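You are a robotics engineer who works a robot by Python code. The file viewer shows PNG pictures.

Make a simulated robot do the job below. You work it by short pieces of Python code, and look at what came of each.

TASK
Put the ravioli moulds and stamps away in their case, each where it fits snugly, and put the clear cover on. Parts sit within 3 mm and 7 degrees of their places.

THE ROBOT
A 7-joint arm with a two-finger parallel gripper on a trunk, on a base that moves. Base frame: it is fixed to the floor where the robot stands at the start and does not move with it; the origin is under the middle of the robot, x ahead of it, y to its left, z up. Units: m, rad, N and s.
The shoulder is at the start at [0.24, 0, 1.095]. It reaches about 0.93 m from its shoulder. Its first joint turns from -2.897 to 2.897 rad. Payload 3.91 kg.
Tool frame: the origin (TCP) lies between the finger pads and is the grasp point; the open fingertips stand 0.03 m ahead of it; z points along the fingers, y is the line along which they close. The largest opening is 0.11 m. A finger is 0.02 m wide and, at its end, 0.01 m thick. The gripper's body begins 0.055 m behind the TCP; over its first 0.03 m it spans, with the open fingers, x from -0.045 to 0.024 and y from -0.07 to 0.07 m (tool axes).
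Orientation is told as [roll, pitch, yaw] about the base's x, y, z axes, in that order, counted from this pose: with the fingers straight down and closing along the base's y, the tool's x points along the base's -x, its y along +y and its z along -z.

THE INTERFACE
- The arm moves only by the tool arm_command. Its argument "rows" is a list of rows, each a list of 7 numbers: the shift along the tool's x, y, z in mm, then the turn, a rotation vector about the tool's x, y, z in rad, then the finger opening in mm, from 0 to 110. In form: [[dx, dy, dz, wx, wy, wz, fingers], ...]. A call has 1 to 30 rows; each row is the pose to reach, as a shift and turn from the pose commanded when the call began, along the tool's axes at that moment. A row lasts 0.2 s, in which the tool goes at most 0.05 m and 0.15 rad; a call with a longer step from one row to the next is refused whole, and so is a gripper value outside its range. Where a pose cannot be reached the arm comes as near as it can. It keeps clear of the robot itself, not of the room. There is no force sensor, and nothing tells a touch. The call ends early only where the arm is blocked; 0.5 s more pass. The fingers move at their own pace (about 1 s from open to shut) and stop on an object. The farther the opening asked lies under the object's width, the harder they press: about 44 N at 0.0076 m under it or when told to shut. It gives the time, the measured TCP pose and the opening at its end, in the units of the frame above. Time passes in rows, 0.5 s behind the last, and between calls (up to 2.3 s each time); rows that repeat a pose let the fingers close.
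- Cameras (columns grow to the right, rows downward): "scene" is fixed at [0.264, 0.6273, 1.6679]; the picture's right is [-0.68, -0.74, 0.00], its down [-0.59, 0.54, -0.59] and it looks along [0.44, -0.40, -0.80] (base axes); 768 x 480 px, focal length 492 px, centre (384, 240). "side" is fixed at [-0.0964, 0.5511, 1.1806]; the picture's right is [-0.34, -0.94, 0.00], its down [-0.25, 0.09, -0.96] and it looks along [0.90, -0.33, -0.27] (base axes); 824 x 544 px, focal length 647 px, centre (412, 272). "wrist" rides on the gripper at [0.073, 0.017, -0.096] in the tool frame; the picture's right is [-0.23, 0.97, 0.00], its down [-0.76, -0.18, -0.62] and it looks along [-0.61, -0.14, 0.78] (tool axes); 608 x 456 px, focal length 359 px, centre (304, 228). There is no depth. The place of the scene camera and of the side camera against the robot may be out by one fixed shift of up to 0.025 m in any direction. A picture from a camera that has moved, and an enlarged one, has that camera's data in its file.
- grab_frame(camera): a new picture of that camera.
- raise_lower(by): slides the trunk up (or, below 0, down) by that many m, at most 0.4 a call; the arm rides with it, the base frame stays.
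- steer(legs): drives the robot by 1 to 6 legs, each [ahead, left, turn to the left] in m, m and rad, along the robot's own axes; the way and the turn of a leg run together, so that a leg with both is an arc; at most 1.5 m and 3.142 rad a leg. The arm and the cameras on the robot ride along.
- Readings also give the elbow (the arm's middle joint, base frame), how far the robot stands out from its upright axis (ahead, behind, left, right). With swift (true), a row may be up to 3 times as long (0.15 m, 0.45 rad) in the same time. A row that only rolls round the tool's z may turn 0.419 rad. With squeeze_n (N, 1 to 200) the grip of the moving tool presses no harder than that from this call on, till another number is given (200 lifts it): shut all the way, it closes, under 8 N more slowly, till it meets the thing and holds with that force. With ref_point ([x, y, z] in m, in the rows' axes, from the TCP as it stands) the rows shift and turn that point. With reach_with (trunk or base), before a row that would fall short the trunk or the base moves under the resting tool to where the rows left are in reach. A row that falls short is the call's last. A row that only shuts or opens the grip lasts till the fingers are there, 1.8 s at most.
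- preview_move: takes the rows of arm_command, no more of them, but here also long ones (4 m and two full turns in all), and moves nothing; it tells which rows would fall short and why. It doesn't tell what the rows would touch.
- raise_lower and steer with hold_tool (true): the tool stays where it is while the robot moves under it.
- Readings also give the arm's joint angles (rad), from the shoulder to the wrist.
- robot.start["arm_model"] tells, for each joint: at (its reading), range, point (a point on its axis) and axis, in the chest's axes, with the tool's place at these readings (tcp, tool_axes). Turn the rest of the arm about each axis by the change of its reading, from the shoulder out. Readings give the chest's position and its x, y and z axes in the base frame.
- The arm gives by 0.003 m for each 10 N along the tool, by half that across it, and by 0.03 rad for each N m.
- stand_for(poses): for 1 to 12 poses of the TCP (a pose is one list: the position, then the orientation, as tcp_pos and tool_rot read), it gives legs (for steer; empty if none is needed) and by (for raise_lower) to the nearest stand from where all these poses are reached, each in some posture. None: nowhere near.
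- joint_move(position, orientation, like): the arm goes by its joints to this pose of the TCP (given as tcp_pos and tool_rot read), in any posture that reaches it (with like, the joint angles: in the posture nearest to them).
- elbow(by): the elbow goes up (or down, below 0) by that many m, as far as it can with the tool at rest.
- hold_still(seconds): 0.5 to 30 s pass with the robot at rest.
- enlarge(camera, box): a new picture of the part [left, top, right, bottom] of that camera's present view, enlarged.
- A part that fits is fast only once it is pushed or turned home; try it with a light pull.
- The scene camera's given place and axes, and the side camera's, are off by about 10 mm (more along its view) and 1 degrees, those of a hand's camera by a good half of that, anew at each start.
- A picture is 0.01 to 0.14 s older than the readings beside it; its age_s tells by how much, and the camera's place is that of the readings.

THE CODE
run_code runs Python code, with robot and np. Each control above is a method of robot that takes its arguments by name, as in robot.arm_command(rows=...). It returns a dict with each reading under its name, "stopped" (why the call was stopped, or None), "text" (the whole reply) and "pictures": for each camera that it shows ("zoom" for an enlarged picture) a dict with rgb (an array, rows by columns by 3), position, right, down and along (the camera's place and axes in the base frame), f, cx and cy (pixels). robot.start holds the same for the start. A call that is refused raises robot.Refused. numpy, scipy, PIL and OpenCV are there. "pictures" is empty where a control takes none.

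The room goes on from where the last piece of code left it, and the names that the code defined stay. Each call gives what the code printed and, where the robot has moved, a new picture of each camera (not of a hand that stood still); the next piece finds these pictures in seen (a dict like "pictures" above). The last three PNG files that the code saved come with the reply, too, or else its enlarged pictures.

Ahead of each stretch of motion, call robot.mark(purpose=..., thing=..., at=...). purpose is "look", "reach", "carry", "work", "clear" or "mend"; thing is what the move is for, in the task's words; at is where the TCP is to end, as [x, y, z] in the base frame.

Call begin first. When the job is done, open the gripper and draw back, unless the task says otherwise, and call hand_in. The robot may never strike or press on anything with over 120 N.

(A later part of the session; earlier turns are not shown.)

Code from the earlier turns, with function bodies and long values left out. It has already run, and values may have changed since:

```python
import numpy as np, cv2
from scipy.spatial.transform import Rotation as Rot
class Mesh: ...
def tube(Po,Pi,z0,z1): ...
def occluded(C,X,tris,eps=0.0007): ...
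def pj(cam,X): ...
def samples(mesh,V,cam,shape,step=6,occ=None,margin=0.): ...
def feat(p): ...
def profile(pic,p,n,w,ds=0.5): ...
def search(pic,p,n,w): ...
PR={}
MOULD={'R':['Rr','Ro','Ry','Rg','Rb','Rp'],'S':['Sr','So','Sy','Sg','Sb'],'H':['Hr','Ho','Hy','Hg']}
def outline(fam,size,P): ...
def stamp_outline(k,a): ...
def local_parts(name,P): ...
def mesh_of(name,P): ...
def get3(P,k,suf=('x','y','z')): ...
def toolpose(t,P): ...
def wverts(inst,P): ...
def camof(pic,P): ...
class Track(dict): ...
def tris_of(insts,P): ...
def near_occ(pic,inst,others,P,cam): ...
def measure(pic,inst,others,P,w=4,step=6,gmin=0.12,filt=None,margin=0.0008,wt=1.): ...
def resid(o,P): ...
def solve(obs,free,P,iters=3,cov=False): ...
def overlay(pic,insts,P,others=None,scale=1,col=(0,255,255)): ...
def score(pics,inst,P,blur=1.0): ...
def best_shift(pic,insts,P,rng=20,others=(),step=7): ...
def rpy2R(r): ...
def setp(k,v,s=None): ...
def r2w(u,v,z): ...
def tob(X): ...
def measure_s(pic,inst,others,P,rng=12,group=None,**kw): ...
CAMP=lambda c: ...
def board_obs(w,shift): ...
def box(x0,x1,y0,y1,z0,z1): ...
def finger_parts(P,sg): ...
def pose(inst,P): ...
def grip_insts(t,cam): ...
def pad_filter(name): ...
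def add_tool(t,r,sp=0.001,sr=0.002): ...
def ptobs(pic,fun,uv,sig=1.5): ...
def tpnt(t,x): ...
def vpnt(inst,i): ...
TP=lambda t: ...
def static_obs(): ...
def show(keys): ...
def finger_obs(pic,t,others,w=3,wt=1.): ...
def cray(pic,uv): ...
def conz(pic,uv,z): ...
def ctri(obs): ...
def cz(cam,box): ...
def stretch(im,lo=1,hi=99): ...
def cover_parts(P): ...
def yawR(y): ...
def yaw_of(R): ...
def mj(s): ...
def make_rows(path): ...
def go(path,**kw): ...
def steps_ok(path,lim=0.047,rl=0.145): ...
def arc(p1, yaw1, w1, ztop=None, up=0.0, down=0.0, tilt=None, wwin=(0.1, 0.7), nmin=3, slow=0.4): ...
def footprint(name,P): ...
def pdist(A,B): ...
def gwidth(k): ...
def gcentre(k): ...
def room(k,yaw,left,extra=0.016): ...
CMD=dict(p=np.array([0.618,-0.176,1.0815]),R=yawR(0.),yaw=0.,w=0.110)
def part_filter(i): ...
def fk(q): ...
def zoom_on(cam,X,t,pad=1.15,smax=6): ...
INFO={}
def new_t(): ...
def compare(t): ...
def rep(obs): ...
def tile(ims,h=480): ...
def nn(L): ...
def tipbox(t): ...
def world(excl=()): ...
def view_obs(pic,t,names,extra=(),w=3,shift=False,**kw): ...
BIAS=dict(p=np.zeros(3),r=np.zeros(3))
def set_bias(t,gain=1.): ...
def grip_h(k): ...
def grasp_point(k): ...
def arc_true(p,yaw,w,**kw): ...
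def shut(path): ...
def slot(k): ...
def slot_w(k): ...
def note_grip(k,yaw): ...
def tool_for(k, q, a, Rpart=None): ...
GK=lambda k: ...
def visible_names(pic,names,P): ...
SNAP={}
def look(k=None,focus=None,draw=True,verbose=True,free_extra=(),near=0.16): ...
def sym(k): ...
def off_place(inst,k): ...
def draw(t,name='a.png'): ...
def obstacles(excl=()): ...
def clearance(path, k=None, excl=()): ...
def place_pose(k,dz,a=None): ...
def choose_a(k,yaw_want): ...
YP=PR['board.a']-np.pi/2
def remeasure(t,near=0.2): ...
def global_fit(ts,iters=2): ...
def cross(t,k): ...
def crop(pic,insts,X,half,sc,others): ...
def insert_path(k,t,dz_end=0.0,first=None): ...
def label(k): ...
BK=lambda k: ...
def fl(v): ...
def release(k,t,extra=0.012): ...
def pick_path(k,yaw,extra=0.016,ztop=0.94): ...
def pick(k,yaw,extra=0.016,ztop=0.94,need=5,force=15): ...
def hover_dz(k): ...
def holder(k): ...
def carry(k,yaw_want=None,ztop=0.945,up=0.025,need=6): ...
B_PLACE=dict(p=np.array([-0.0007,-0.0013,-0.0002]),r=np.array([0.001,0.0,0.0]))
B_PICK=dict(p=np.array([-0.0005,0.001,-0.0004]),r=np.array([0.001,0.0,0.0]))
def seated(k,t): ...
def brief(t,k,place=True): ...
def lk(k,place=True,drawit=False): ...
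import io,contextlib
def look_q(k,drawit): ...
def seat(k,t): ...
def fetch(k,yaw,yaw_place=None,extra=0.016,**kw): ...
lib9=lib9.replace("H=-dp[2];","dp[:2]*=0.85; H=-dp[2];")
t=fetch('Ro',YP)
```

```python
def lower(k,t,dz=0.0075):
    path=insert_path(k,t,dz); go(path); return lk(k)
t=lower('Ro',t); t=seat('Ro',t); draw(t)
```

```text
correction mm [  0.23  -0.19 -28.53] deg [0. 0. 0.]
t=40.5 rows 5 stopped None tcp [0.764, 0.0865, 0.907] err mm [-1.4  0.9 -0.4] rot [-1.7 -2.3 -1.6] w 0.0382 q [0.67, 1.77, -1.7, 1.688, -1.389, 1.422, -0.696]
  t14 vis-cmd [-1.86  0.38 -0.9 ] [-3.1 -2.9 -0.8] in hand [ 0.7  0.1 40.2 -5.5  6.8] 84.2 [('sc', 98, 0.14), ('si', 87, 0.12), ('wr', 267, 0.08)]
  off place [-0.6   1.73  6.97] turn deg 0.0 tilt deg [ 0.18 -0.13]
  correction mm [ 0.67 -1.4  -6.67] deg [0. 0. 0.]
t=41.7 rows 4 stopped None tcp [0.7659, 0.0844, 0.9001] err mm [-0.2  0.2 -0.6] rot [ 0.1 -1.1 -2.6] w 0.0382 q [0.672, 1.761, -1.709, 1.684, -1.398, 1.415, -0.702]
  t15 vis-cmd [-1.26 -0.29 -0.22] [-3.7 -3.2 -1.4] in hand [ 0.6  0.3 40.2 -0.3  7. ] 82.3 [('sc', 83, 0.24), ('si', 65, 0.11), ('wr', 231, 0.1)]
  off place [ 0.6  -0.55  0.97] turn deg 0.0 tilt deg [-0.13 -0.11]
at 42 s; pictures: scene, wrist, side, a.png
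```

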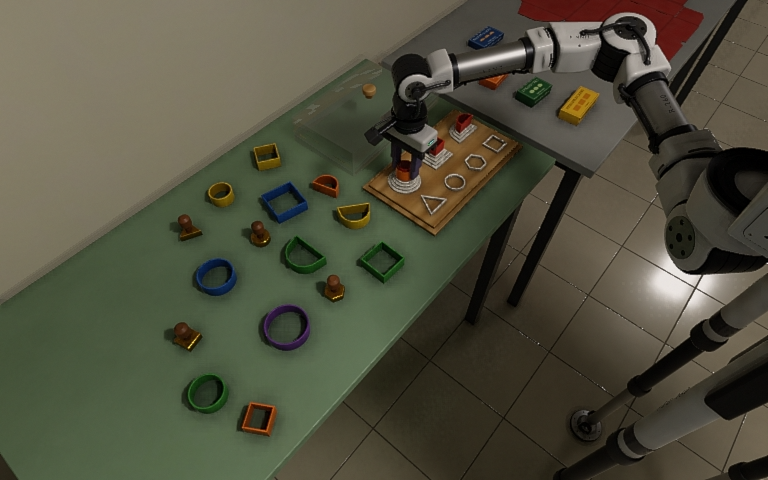

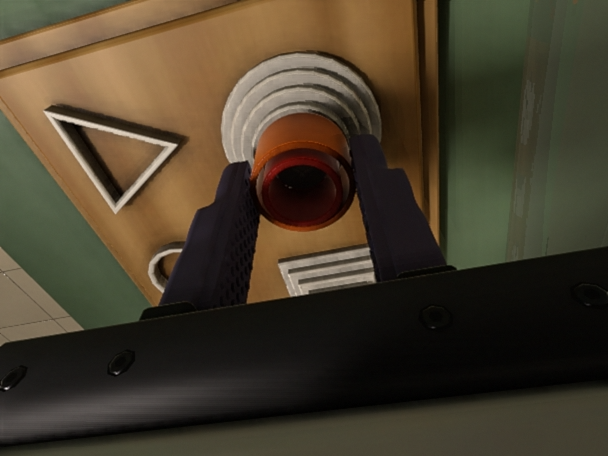

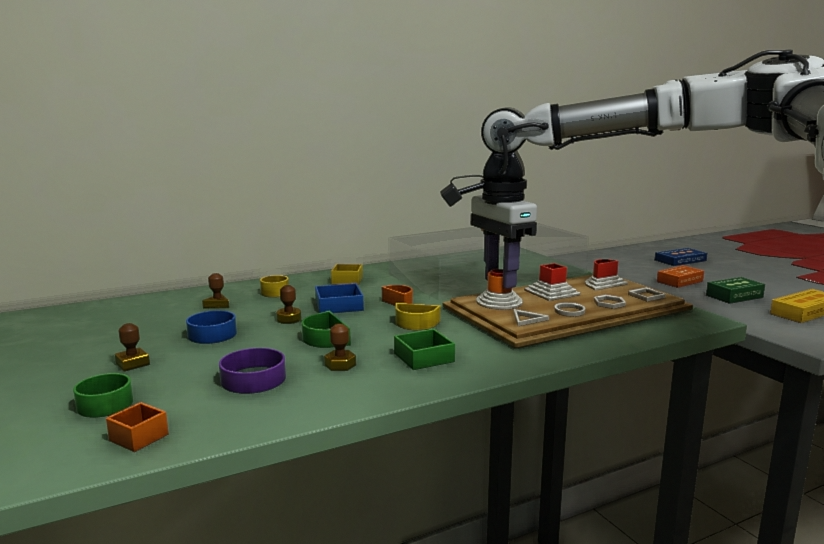

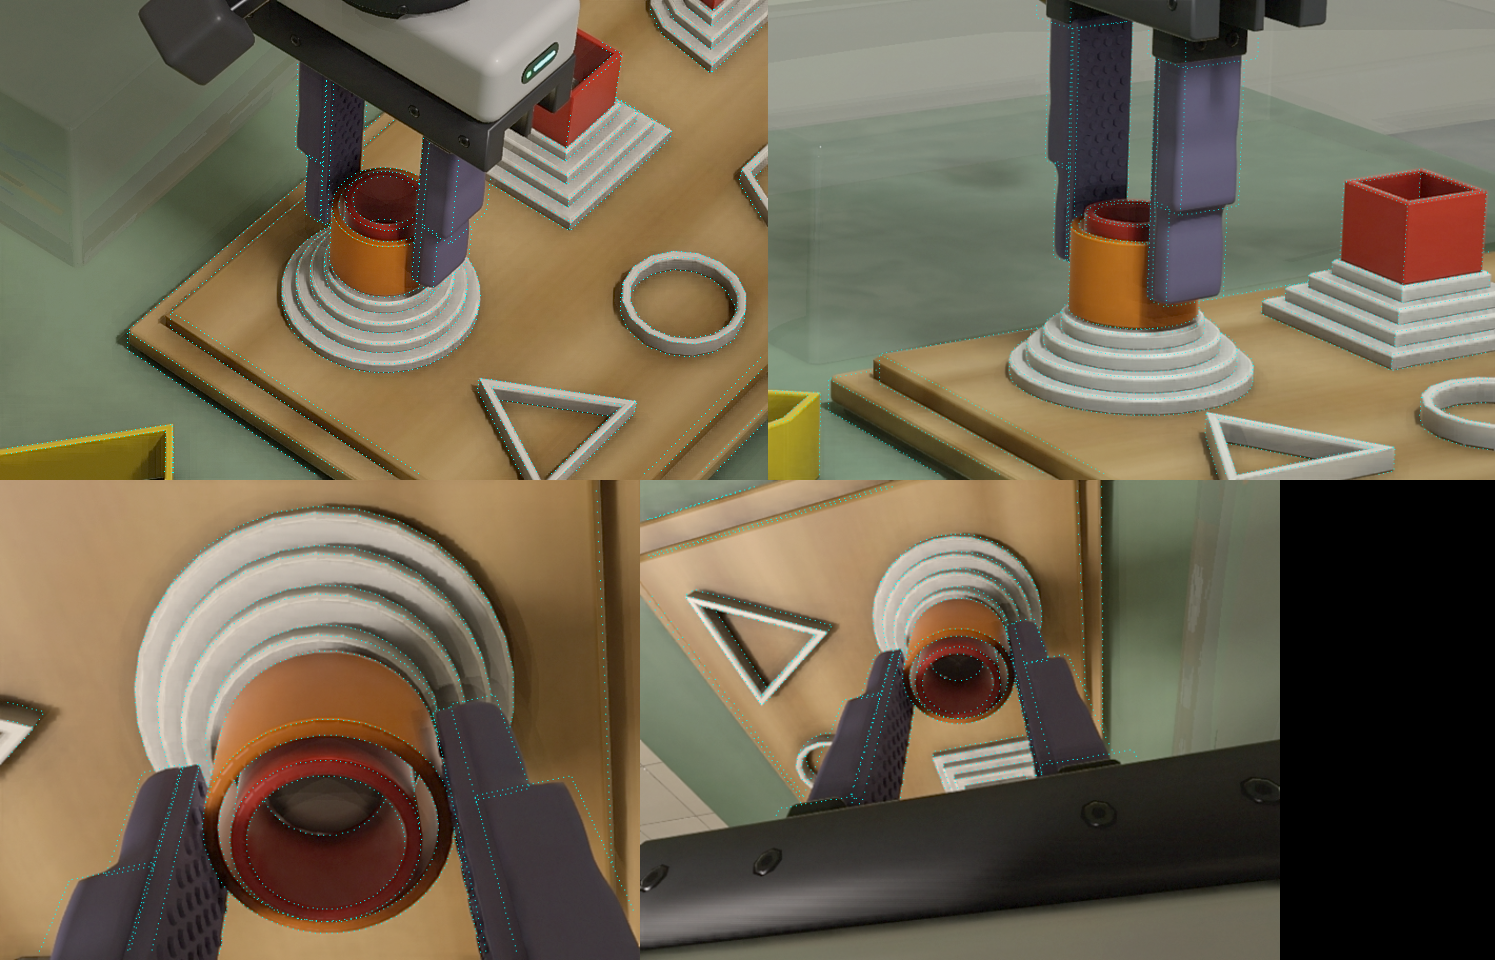

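```python
lib9=lib9.replace("dp[:2]*=0.85;","dp[:2]*=0.7;"); exec(lib9)
def seat(k,t):
    go(insert_path(k,t,0.0)); t=lk(k)
    if not seated(k,t): draw(t); raise RuntimeError('not seated')
    return t
B_PLACE['p']=np.array([-0.0012,-0.0007,-0.0004]); B_PLACE['r']=np.array([-0.001,-0.001,0.]); B_PICK['p']=np.array([-0.0003,0.001,0.0]); B_PICK['r']=np.array([0.,-0.001,0.])
release('Ro',t)
t=fetch('So',PR['So.a']-np.pi/2)
```

```text
t=43.4 rows 4 stopped None tcp [0.7652, 0.0845, 0.9288] err mm [-0.9  0.3  0.5] rot [ 0.4 -3.1 -2.6] w 0.0511 q [0.677, 1.796, -1.67, 1.679, -1.36, 1.45, -0.709]
  reach clearance {'So': 7.9, 'Rr': 15.4, 'Ro': 17.1}
t=48.7 rows 17 stopped None tcp [0.5566, 0.6095, 0.86] err mm [-1.7  0.1  0.3] rot [ 0.2 -4.6 -1. ] w 0.0402 q [-0.684, 1.609, -1.758, 0.834, -1.417, 1.459, -0.719]
  width 0.0402 expected 0.0408
  t16 vis-cmd [-1.67  0.38  0.46] [ 1.6 -1.1  0.6] in hand [-0.3  0.1 40.3 -0.1  1.1] 89.9 [('sc', 120, 0.09), ('si', 252, 0.09), ('wr', 530, 0.06)]
  carry clearance {'Sr': 6.8, 'Rr': 14.2, 'Ro': 19.1} ztop 0.945 yaw -83.2
t=52.9 rows 19 stopped None tcp [0.7778, -0.0182, 0.9289] err mm [-0.  -0.  -1.9] rot [ 5.1 -1.3  2.5] w 0.0402 q [0.864, 1.77, -1.648, 1.653, -1.372, 1.475, -0.922]
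  t17 vis-cmd [-1.67 -0.93 -1.37] [ 9.  -4.1  3.8] in hand [-0.3  0.  39.8 -4.2  2.5] 89.9 [('sc', 146, 0.21), ('si', 141, 0.19), ('wr', 366, 0.19)]
  off place [-0.43  0.25 35.29] turn deg 0.2 tilt deg [ 0.   -0.69]
at 53 s; pictures: scene, wrist, side, a.png
```

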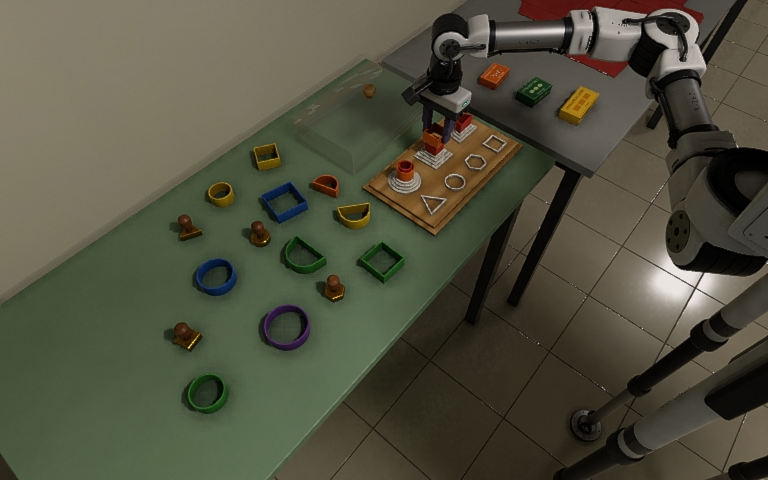

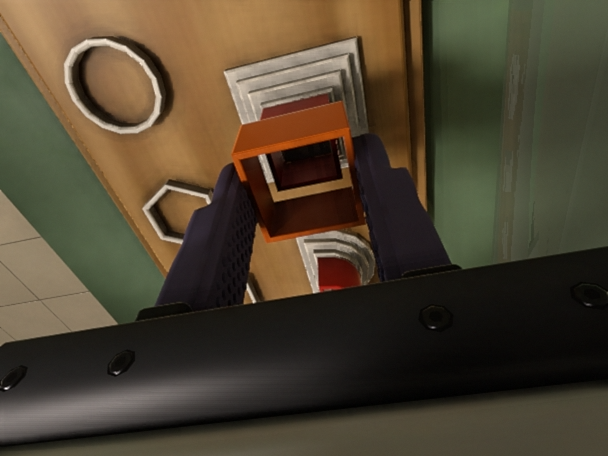

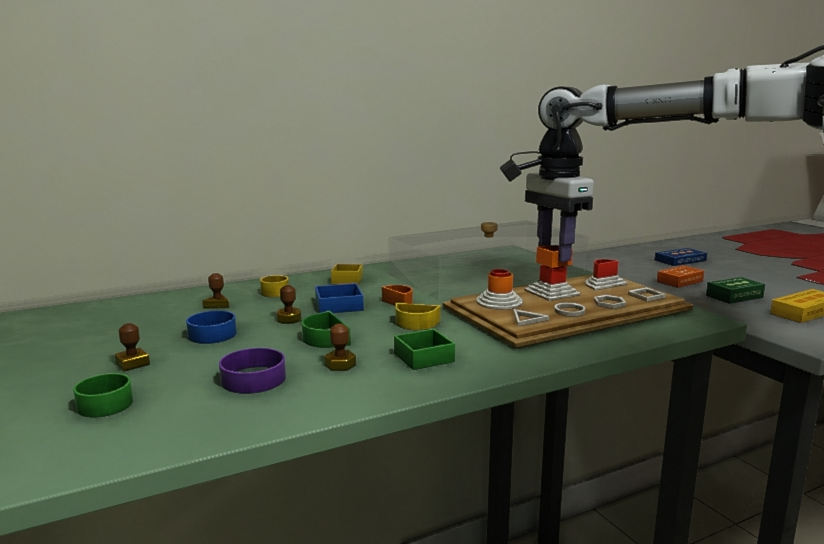

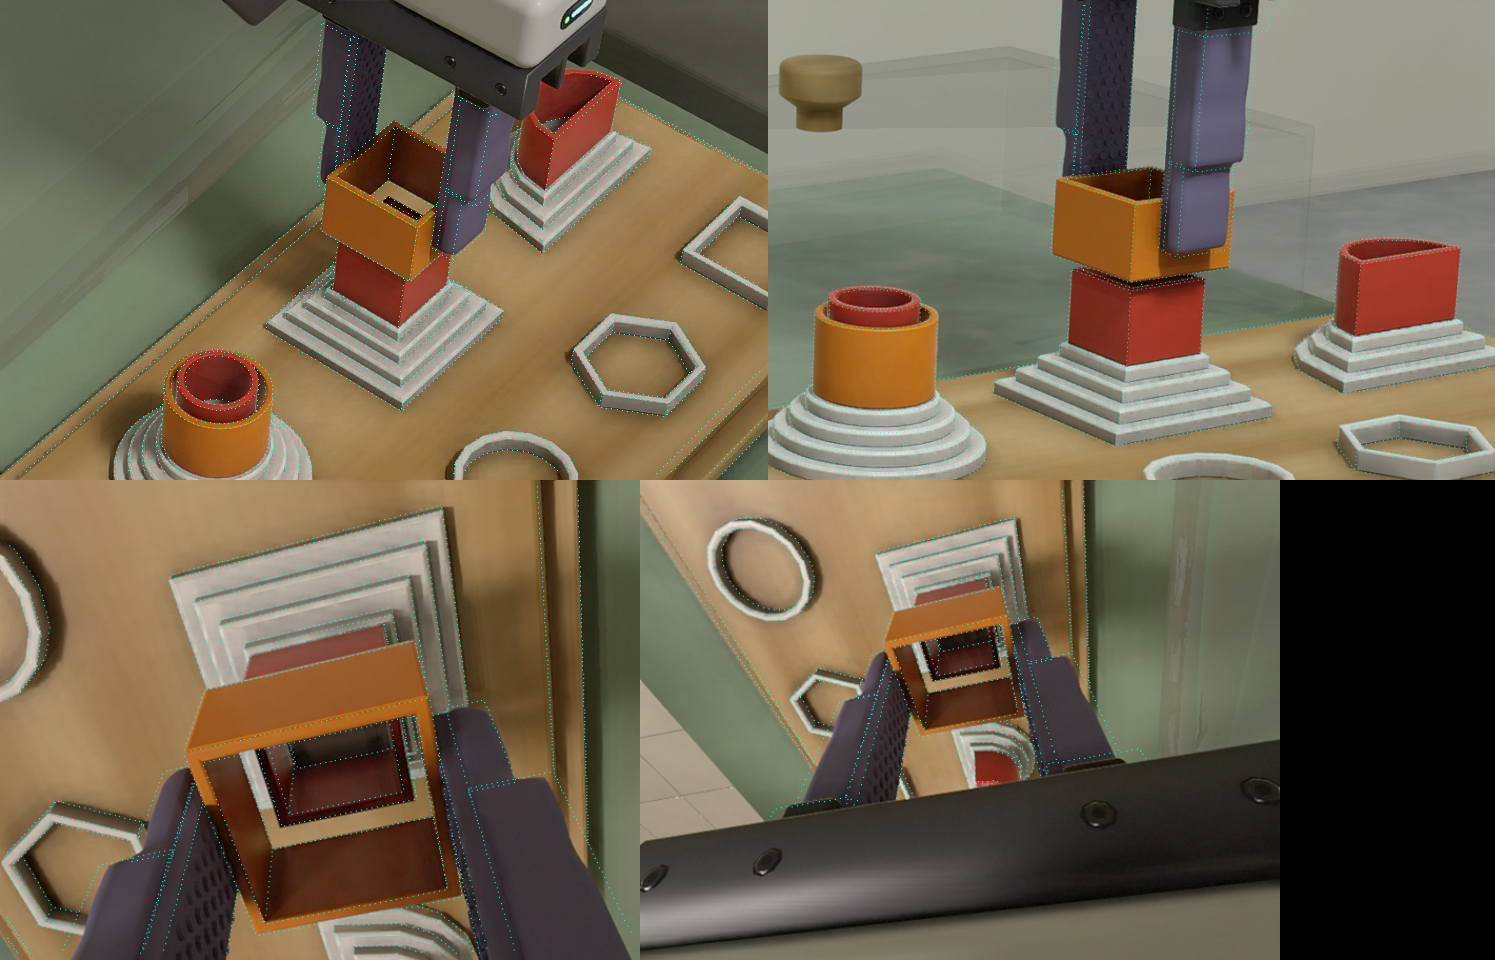

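```python
def pick(k,yaw,extra=0.016,ztop=0.94,need=9,force=15):
    prev=LAST.get('k')
    for zt in np.arange(ztop,1.03,0.006):
        path=pick_path(k,yaw,extra,zt); c=clearance(path[:-1])
        if all(d>=(need if n!=k else 4) for n,d in c.items() if not (prev and n in (MOULD.get(prev[0],[prev])) and d>=6)): break
    else: raise RuntimeError(c)
    print('  reach clearance',c,'ztop',round(zt,3))
    pv=robot.preview_move(rows=make_rows(path))['text']; assert 'every row is in reach' in pv,pv
    robot.mark(purpose='reach',thing=label(k),at=fl(grasp_point(k)))
    r=go(path,squeeze_n=force); note_grip(k,yaw); print('  width',r['gripper_width'],'expected',round(gwidth(k),4))
    assert abs(r['gripper_width']-gwidth(k))<0.003
LAST={}
def put(k,t):
    d,_,da,_,tl=off_place(SNAP[t]['held'][0],k); assert np.linalg.norm(d[:2])<5 and abs(da)<5 and np.linalg.norm(tl)<2.5
    if d[2]>20: t=lower(k,t)
    t=seat(k,t); release(k,t); LAST['k']=k
put('So',t)
t=fetch('Ho',PR['Ho.a']-np.pi/2-2*np.pi,need=10)
```

```text
correction mm [  0.32  -0.14 -27.79] deg [ 0.   0.  -0.2]
t=54.4 rows 5 stopped None tcp [0.7785, -0.0167, 0.9038] err mm [0.3 1.6 0.8] rot [ 4.  -0.4 -3. ] w 0.0402 q [0.857, 1.738, -1.684, 1.658, -1.408, 1.44, -0.906]
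  t18 vis-cmd [-1.   -0.48 -0.09] [ 6.1  2.4 -1.1] in hand [ 0.   0.1 40.  -1.   9.2] 89.9 [('sc', 126, 0.21), ('si', 126, 0.16), ('wr', 340, 0.1)]
  off place [0.41 0.65 8.55] turn deg -0.3 tilt deg [ 0.2  -0.96]
  correction mm [-0.35 -0.12 -8.55] deg [-0.74 -0.25  0.3 ]
t=55.4 rows 4 stopped None tcp [0.7761, -0.0192, 0.8954] err mm [-1.7 -0.8  0.9] rot [-0.4 -3.1 -0.2] w 0.0402 q [0.855, 1.735, -1.702, 1.669, -1.431, 1.431, -0.901]
  t19 vis-cmd [-1.6  -0.84  0.51] [ 0.5 -0.1  2.8] in hand [-0.3  0.2 40.3  0.8  7.9] 89.8 [('sc', 107, 0.12), ('si', 119, 0.14), ('wr', 288, 0.14)]
  off place [-0.35 -0.8   0.38] turn deg 0.19 tilt deg [-0.17  0.22]
t=57.0 rows 4 stopped None tcp [0.7765, -0.0189, 0.9227] err mm [-1.3 -0.5 -0.8] rot [-0.4 -3.1 -0.2] w 0.0533 q [0.86, 1.77, -1.663, 1.663, -1.393, 1.466, -0.909]
  reach clearance {'Ho': 8.0, 'cover': 10.1, 'Sr': 15.1, 'So': 17.5} ztop 0.946
t=62.0 rows 14 stopped None tcp [0.8748, 0.2082, 0.8581] err mm [ 0.5 -2.2 -1.6] rot [1.3 3.8 1.3] w 0.0342 q [0.148, 1.656, -1.827, 0.967, -1.349, 1.414, 0.408]
  width 0.0342 expected 0.0348
  t20 vis-cmd [ 0.58 -2.1  -0.87] [ 0.3  0.5 -3.9] in hand [ 0.6  0.1 38.9 -4.6 -1.5] 449.8 [('sc', 120, 0.11), ('si', 116, 0.08), ('wr', 465, 0.06)]
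  carry clearance {'Hr': 6.7, 'cover': 13.5} ztop 0.951 yaw -83.1
t=65.0 rows 13 stopped None tcp [0.7924, -0.1255, 0.9242] err mm [ 0.9  1.8 -0.2] rot [-2.4  1.9  2. ] w 0.0342 q [0.99, 1.745, -1.658, 1.534, -1.393, 1.496, -1.164]
  t21 vis-cmd [-1.51 -0.09 -0.18] [-0.1  0.   2.3] in hand [ 0.3 -0.  38.9 -5.6 -3.4] 449.6 [('sc', 116, 0.15), ('si', 142, 0.13), ('wr', 356, 0.11)]
  off place [-0.37  0.41 35.99] turn deg -0.09 tilt deg [0.37 0.14]
at 65 s; pictures: scene, wrist, side, a.png
```

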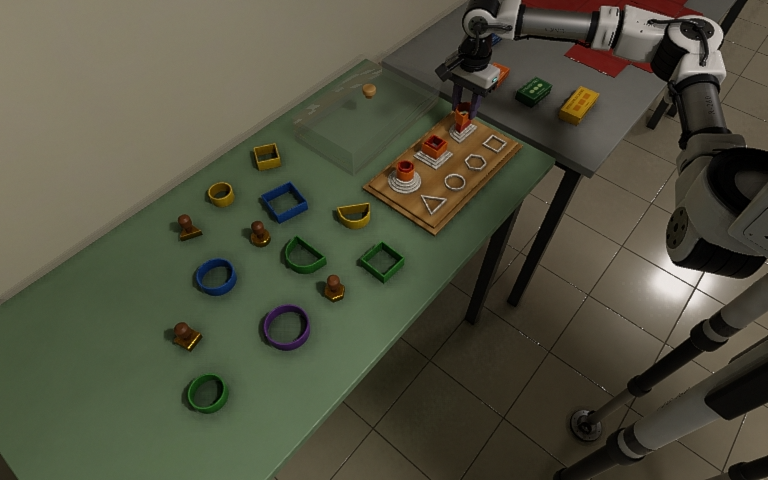

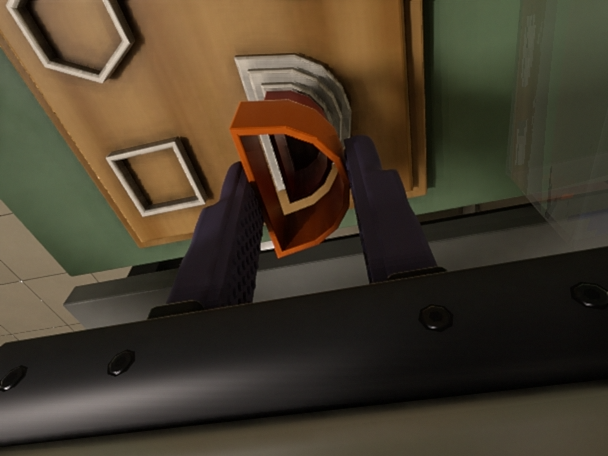

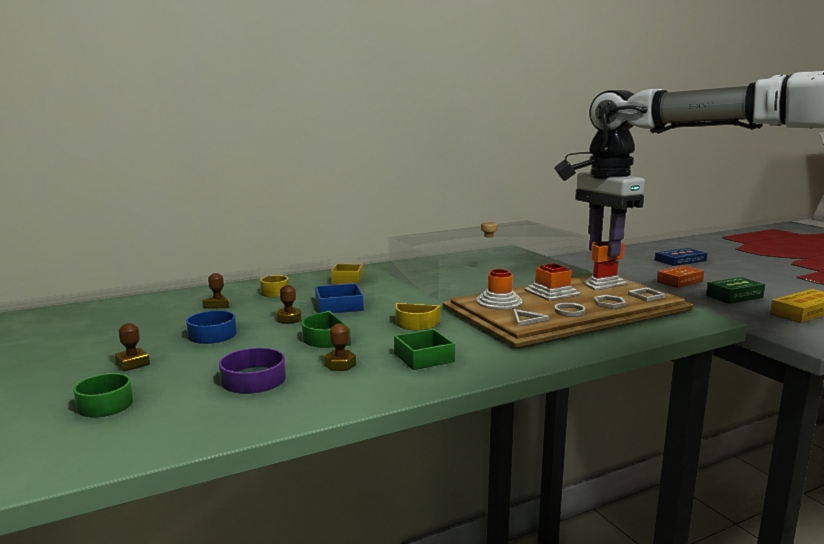

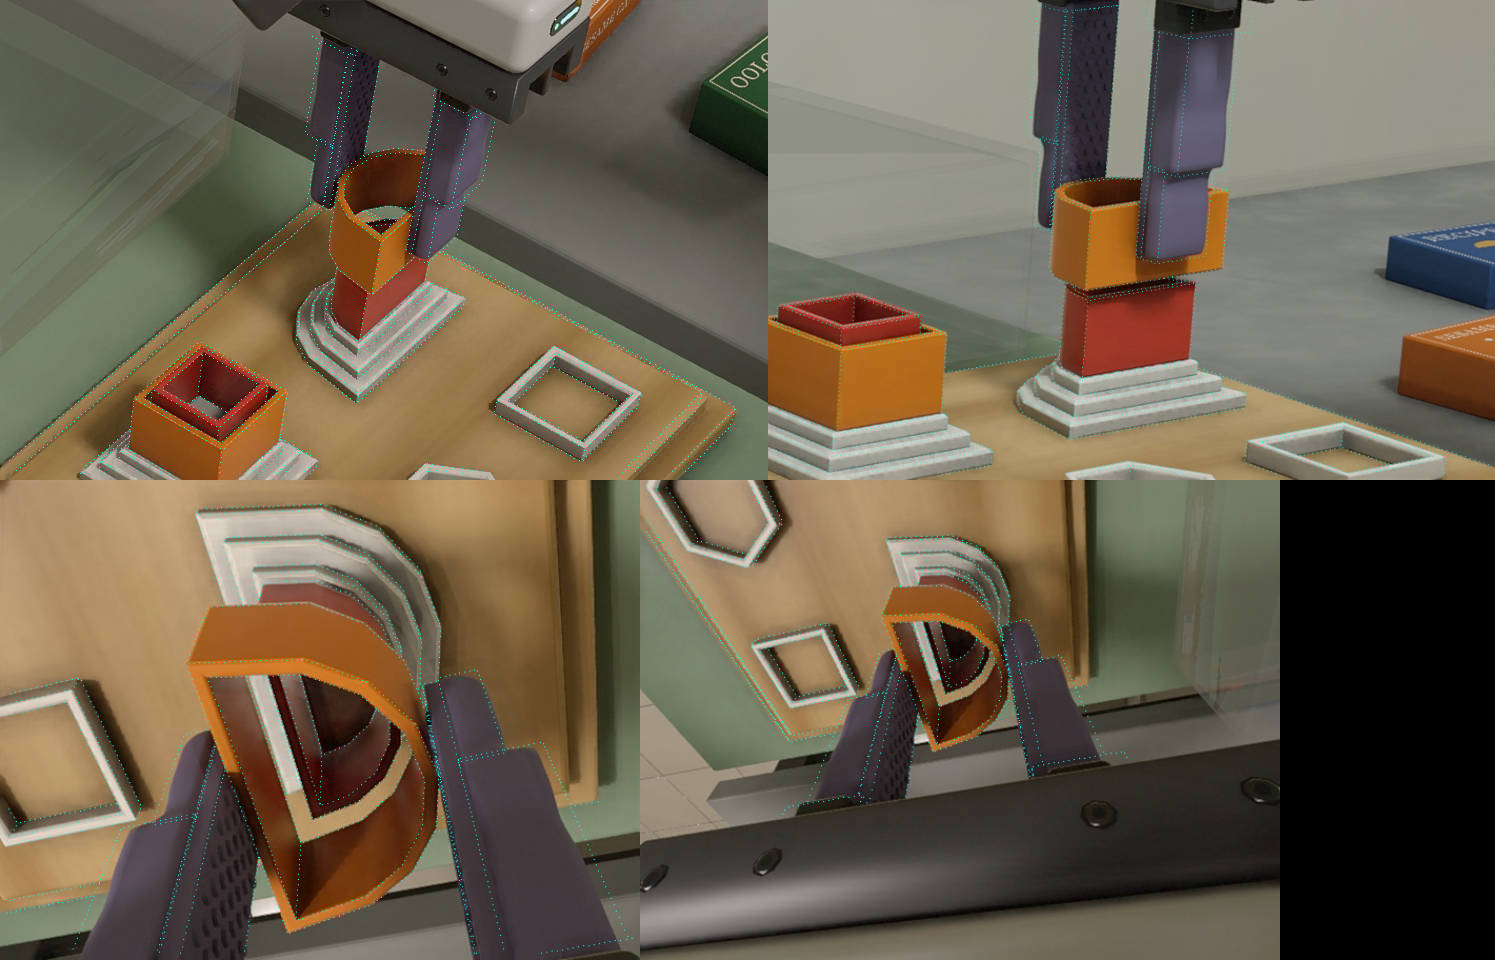

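```python
put('Ho',t)
BIAS.update(B_PICK)
for y in (PR['Hy.a']-np.pi/2,PR['Hy.a']-1.5*np.pi):
    path=pick_path('Hy',y,0.016,0.94); print(np.degrees(y),len(path),clearance(path[:-1]),robot.preview_move(rows=make_rows(path))['text'])
CMD.pop('next',None)
```

```text
correction mm [  0.29  -0.25 -28.49] deg [0.   0.   0.09]
t=66.5 rows 5 stopped None tcp [0.7919, -0.1263, 0.8956] err mm [ 0.1  1.3 -0.3] rot [-2.4  1.9 -0.5] w 0.0342 q [0.988, 1.709, -1.695, 1.539, -1.429, 1.457, -1.155]
  t22 vis-cmd [-1.64  0.03 -1.3 ] [-6.6  2.9 -0.5] in hand [ 0.7  0.2 38.6 -0.5  5.3] 449.6 [('sc', 109, 0.17), ('si', 131, 0.09), ('wr', 321, 0.05)]
  off place [-0.13  0.47  6.62] turn deg -0.12 tilt deg [ 0.29 -0.01]
  correction mm [ 0.13 -0.32 -6.62] deg [0.   0.   0.12]
t=67.6 rows 4 stopped None tcp [0.7917, -0.1273, 0.8881] err mm [-0.2  0.6 -1.2] rot [-2.1 -0.1 -2.6] w 0.0342 q [0.988, 1.7, -1.702, 1.538, -1.438, 1.447, -1.157]
  t23 vis-cmd [-1.67 -0.78 -1.03] [-4.6  1.4 -3.6] in hand [ 0.8  0.3 38.5  2.   4.7] 449.7 [('sc', 85, 0.2), ('si', 110, 0.15), ('wr', 295, 0.1)]
  off place [ 0.03 -0.52  0.38] turn deg -0.08 tilt deg [ 0.04 -0.08]
t=69.2 rows 4 stopped None tcp [0.7914, -0.1296, 0.9171] err mm [-0.5 -1.7 -1.4] rot [-1.1 -0.   4.4] w 0.0472 q [0.993, 1.737, -1.667, 1.534, -1.403, 1.485, -1.175]
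58.50565372361747 22 {'Hy': 7.9, 'Hr': 15.5, 'Ho': 17.7, 'Rr': 19.9, 'Sr': 24.9, 'Ro': 24.9} every row is in reach
-121.49434627638253 13 {'Hy': 8.0, 'Hr': 15.7, 'Ho': 17.9, 'Rr': 20.0, 'Ro': 24.9} every row is in reach
at 69 s; pictures: scene, wrist, side, 220_zoom.png, 221_zoom.png, 222_zoom.png
```

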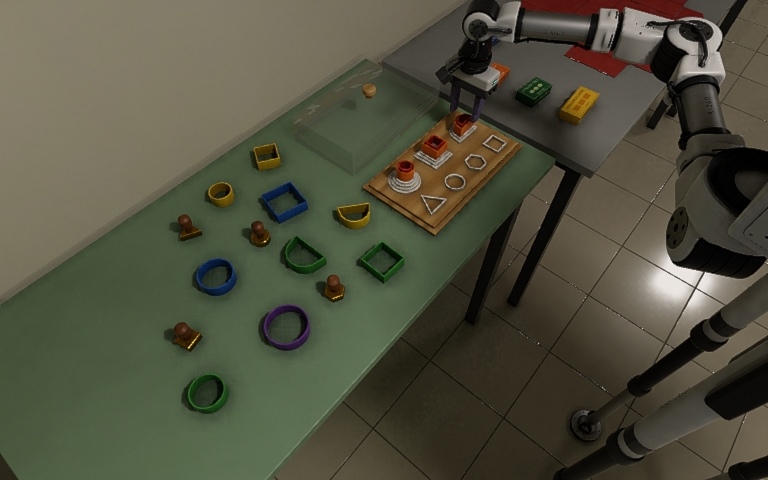

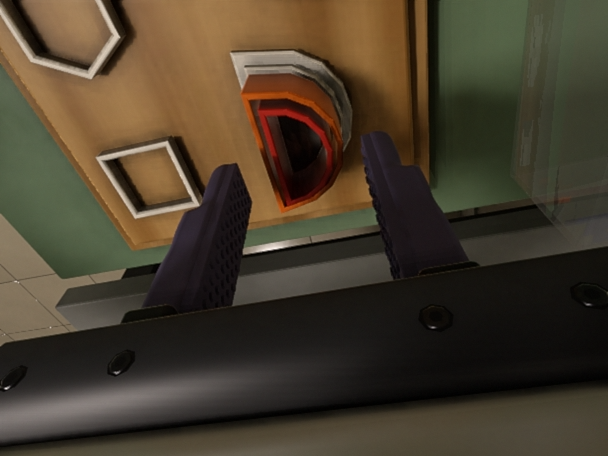

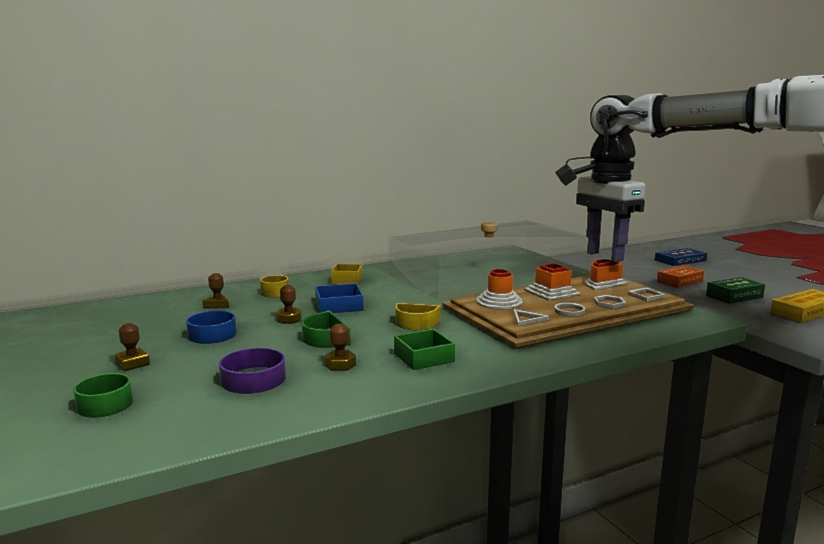

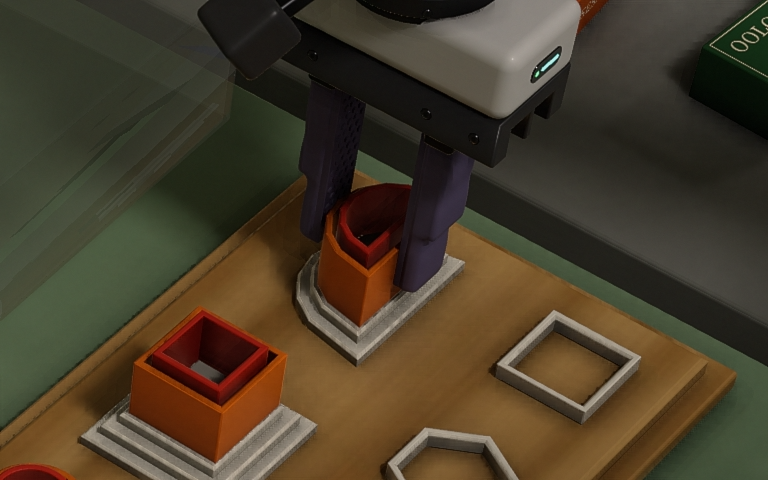

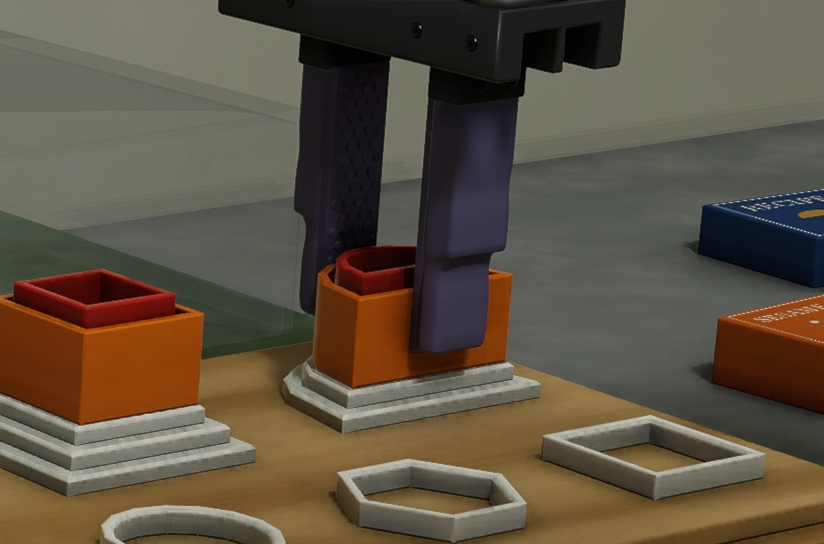

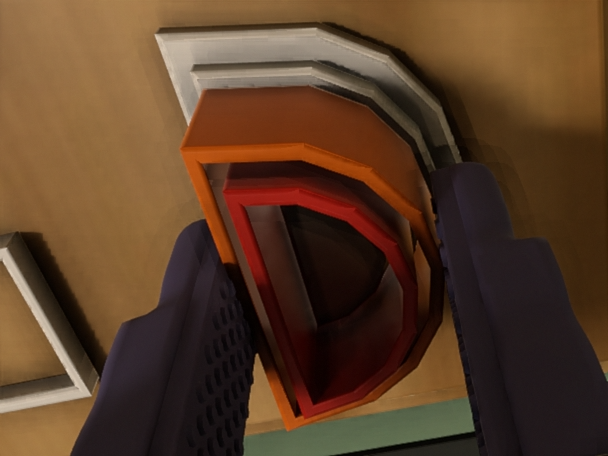

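```python
t=fetch('Hy',PR['Hy.a']-1.5*np.pi,yaw_place=YP-np.pi,need=8); cross(t,'Hy')
```

```text
reach clearance {'Hy': 8.0, 'Hr': 15.7, 'Ho': 17.9, 'Rr': 20.0, 'Ro': 24.9} ztop 0.94
t=73.7 rows 13 stopped None tcp [0.7657, 0.2254, 0.8594] err mm [-1.  -0.1 -0.3] rot [1.6 1.6 0.5] w 0.0443 q [0.326, 1.709, -1.798, 1.506, -1.412, 1.356, 0.126]
  width 0.0443 expected 0.0451
  t24 vis-cmd [-0.64 -0.14 -1.93] [ 2.1 -0.2  1.9] in hand [ 1.2  0.3 38.1  3.   2.1] 269.7 [('sc', 128, 0.1), ('si', 196, 0.1), ('wr', 494, 0.05)]
  carry clearance {'Ho': 6.7, 'Hr': 9.6, 'Rr': 16.5, 'Ro': 21.4, 'Sr': 21.4, 'PH': 24.7} ztop 0.945 yaw -263.0
t=78.2 rows 21 stopped None tcp [0.7923, -0.1248, 0.918] err mm [ 0.6  0.7 -0.7] rot [ 1.7  1.4 -0.4] w 0.0443 q [0.949, 1.909, -1.869, 1.532, -1.204, 1.304, 1.93]
  t25 vis-cmd [-0.12 -0.49 -1.21] [ 1.9  1.5 -0.3] in hand [ 1.2  0.3 37.8  0.7 -1. ] 269.7 [('sc', 155, 0.18), ('si', 187, 0.19), ('wr', 413, 0.13)]
  off place [ 1.07  0.28 35.21] turn deg 0.0 tilt deg [ 0.17 -0.24]
fixed (array([ 1.22,  0.26, 35.19]), 'turn deg', 0.02, 'tilt deg', array([ 0.17, -0.31])) [ 1.05  0.19 38.65]
wrist (array([ 1.14,  0.43, 35.  ]), 'turn deg', 0.01, 'tilt deg', array([ 0.29, -0.15])) [ 1.17  0.28 37.82]
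wrist noboard (array([ 1.16,  0.52, 34.73]), 'turn deg', -0.02, 'tilt deg', array([ 0.2 , -0.22])) [ 1.17  0.28 37.82]
at 78 s; pictures: scene, wrist, side, a.png
```

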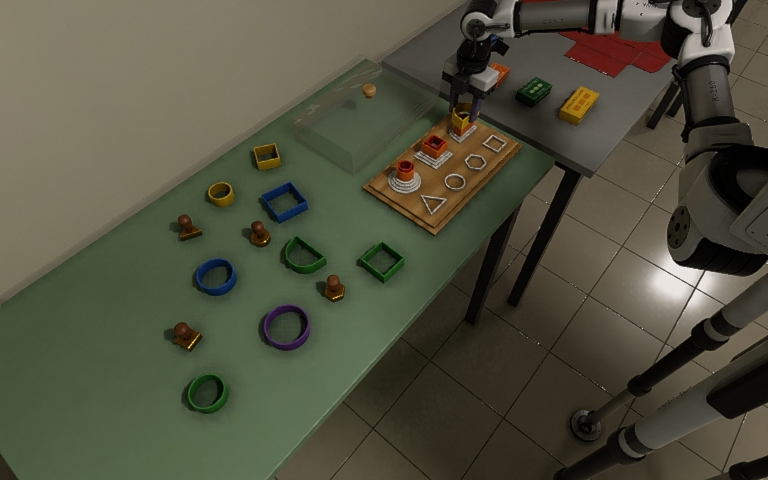

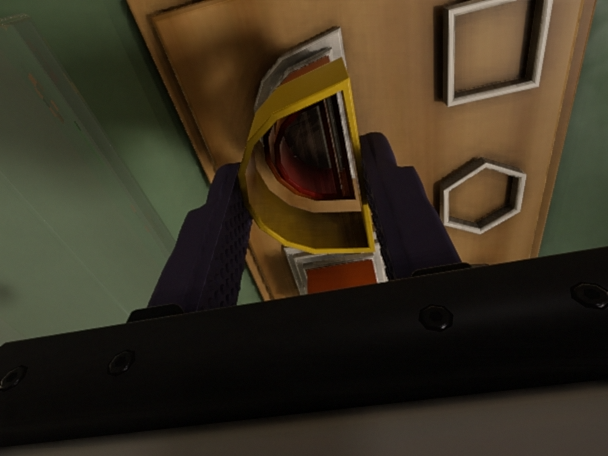

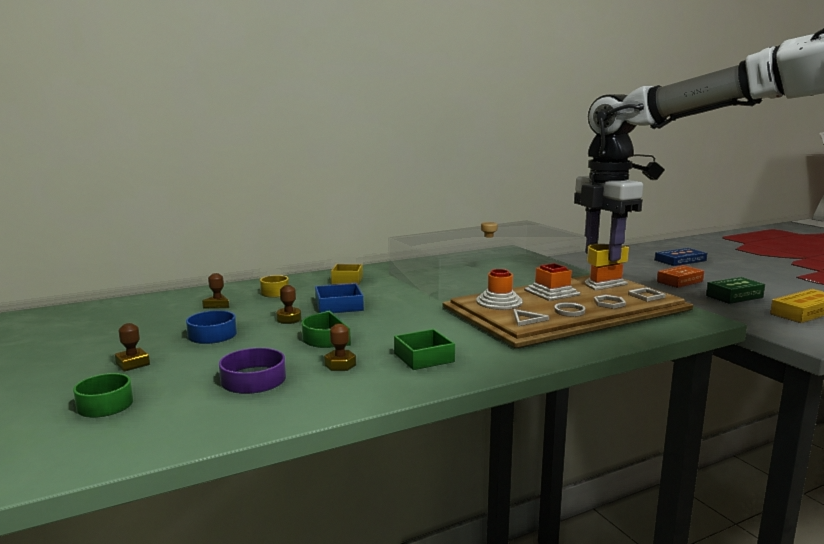

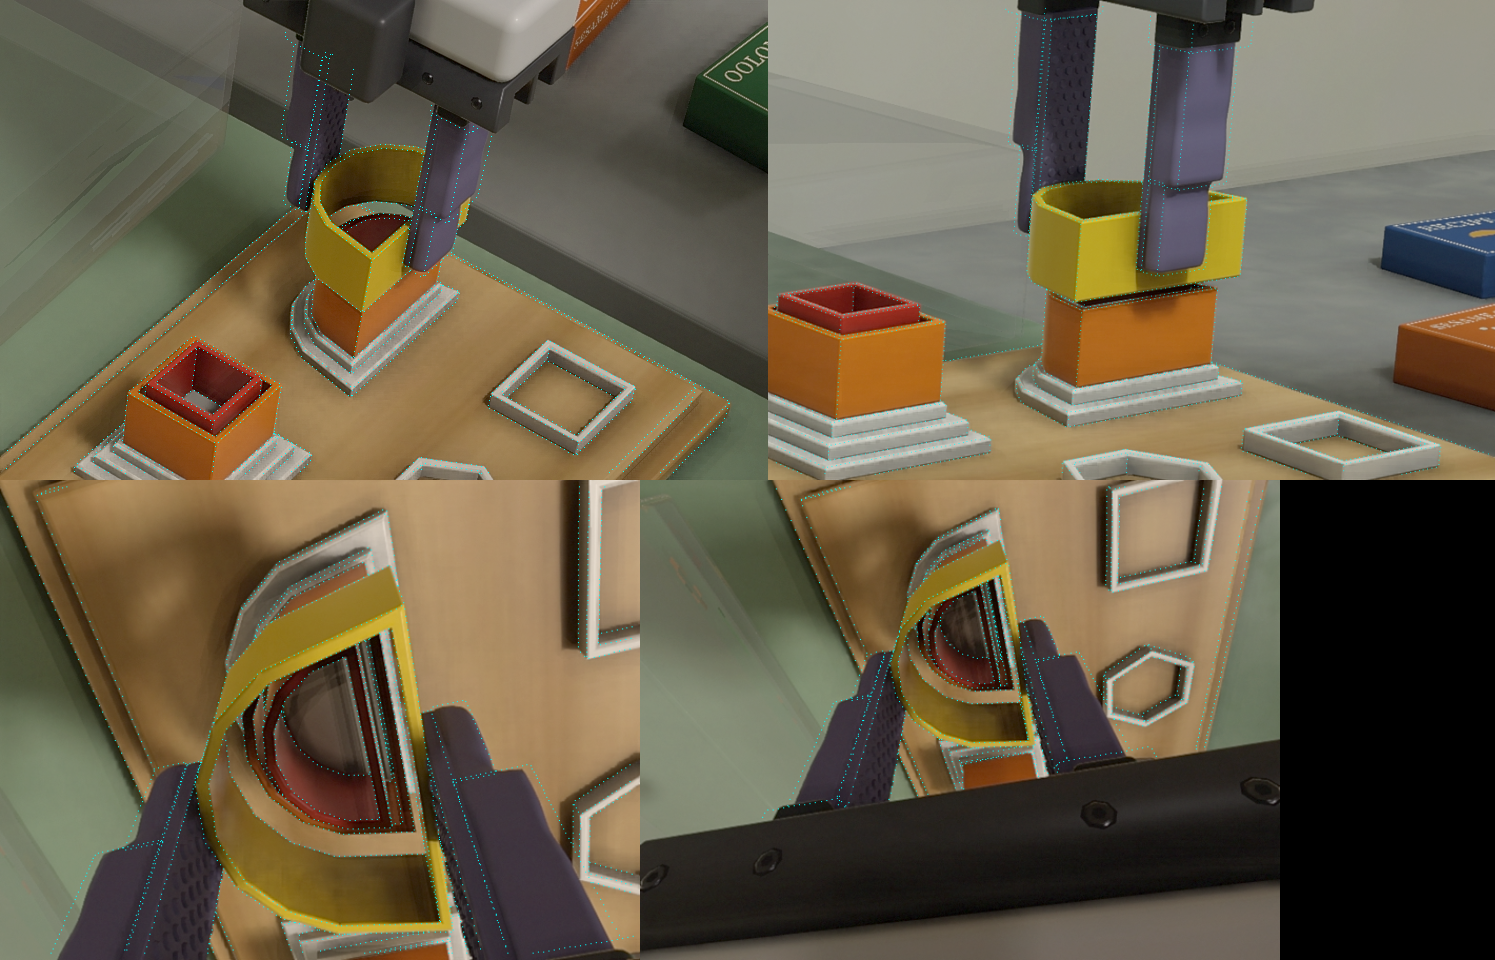

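```python
put('Hy',t)
B_PLACE['p']=np.array([-0.0007,-0.0006,-0.0006]); B_PLACE['r']=np.zeros(3); B_PICK['p']=np.array([-0.0004,0.0002,-0.0005]); B_PICK['r']=np.zeros(3)
t=fetch('Hg',PR['Hg.a']-1.5*np.pi,yaw_place=YP-np.pi,need=9)
```

```text
correction mm [ -0.72  -0.28 -27.71] deg [0. 0. 0.]
t=79.6 rows 5 stopped None tcp [0.7923, -0.126, 0.891] err mm [ 1.3 -0.2  0. ] rot [-0.3  1.1  1.6] w 0.0443 q [0.944, 1.874, -1.902, 1.541, -1.237, 1.264, 1.941]
  t26 vis-cmd [-0.36 -0.27 -0.76] [3.2 2.9 1.8] in hand [ 1.2  0.2 38.  -2.3  1.2] 269.8 [('sc', 137, 0.16), ('si', 163, 0.16), ('wr', 399, 0.09)]
  off place [0.12 0.38 7.79] turn deg 0.2 tilt deg [ 0.06 -0.2 ]
  correction mm [-0.05 -0.27 -7.79] deg [ 0.   0.  -0.2]
t=80.7 rows 4 stopped None tcp [0.7905, -0.1254, 0.8839] err mm [-0.4  0.7  0.7] rot [-0.  -0.9  5.1] w 0.0443 q [0.941, 1.866, -1.913, 1.541, -1.248, 1.253, 1.944]
  t27 vis-cmd [-0.37  0.1  -0.27] [5.1 1.1 5.6] in hand [ 1.3  0.2 37.4 -1.8  0.8] 269.9 [('sc', 111, 0.22), ('si', 139, 0.1), ('wr', 334, 0.12)]
  off place [0.17 0.4  1.07] turn deg 0.3 tilt deg [-0.02 -0.32]
t=82.6 rows 4 stopped None tcp [0.7907, -0.1246, 0.9189] err mm [-0.2  1.5  0.4] rot [-0.  -0.9  5.1] w 0.0573 q [0.955, 1.915, -1.869, 1.543, -1.204, 1.3, 1.932]
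  reach clearance {'Hg': 8.0, 'Rr': 19.4, 'Hr': 19.8, 'Ho': 19.9, 'Hy': 22.5, 'Ro': 24.4, 'Sr': 24.9} ztop 0.94
t=88.1 rows 17 stopped None tcp [0.7595, 0.3704, 0.8601] err mm [-1.4 -1.5 -0.1] rot [-0.2  2.  -0.5] w 0.0544 q [-0.054, 1.667, -1.801, 1.166, -1.388, 1.401, 1.079]
  width 0.0544 expected 0.0552
  t28 vis-cmd [-0.48 -1.33 -0.25] [-0.9 -0.6 -2.1] in hand [ 0.2  0.4 40.   4.3  2.9] 270.0 [('sc', 176, 0.08), ('si', 223, 0.13), ('wr', 486, 0.08)]
  carry clearance {'Hy': 6.8, 'Ho': 9.6, 'Hr': 12.6, 'Rr': 14.3, 'Sr': 18.8, 'Ro': 19.3, 'So': 23.8, 'PH': 24.2} ztop 0.945 yaw -263.2
t=91.8 rows 16 stopped None tcp [0.7912, -0.1263, 0.9124] err mm [-0.1  0.3 -3.5] rot [ 4.3 -2.5 -0.8] w 0.0544 q [0.969, 1.857, -1.817, 1.541, -1.267, 1.34, 1.955]
  t29 vis-cmd [-1.32 -0.05 -2.51] [ 3.4 -0.5  0.6] in hand [ 0.1  0.3 39.9  2.7 -0.4] 270.0 [('sc', 190, 0.2), ('si', 209, 0.12), ('wr', 483, 0.12)]
  off place [-0.49  0.88 33.97] turn deg 0.05 tilt deg [ 0.1  -0.21]
at 92 s; pictures: scene, wrist, side, a.png
```

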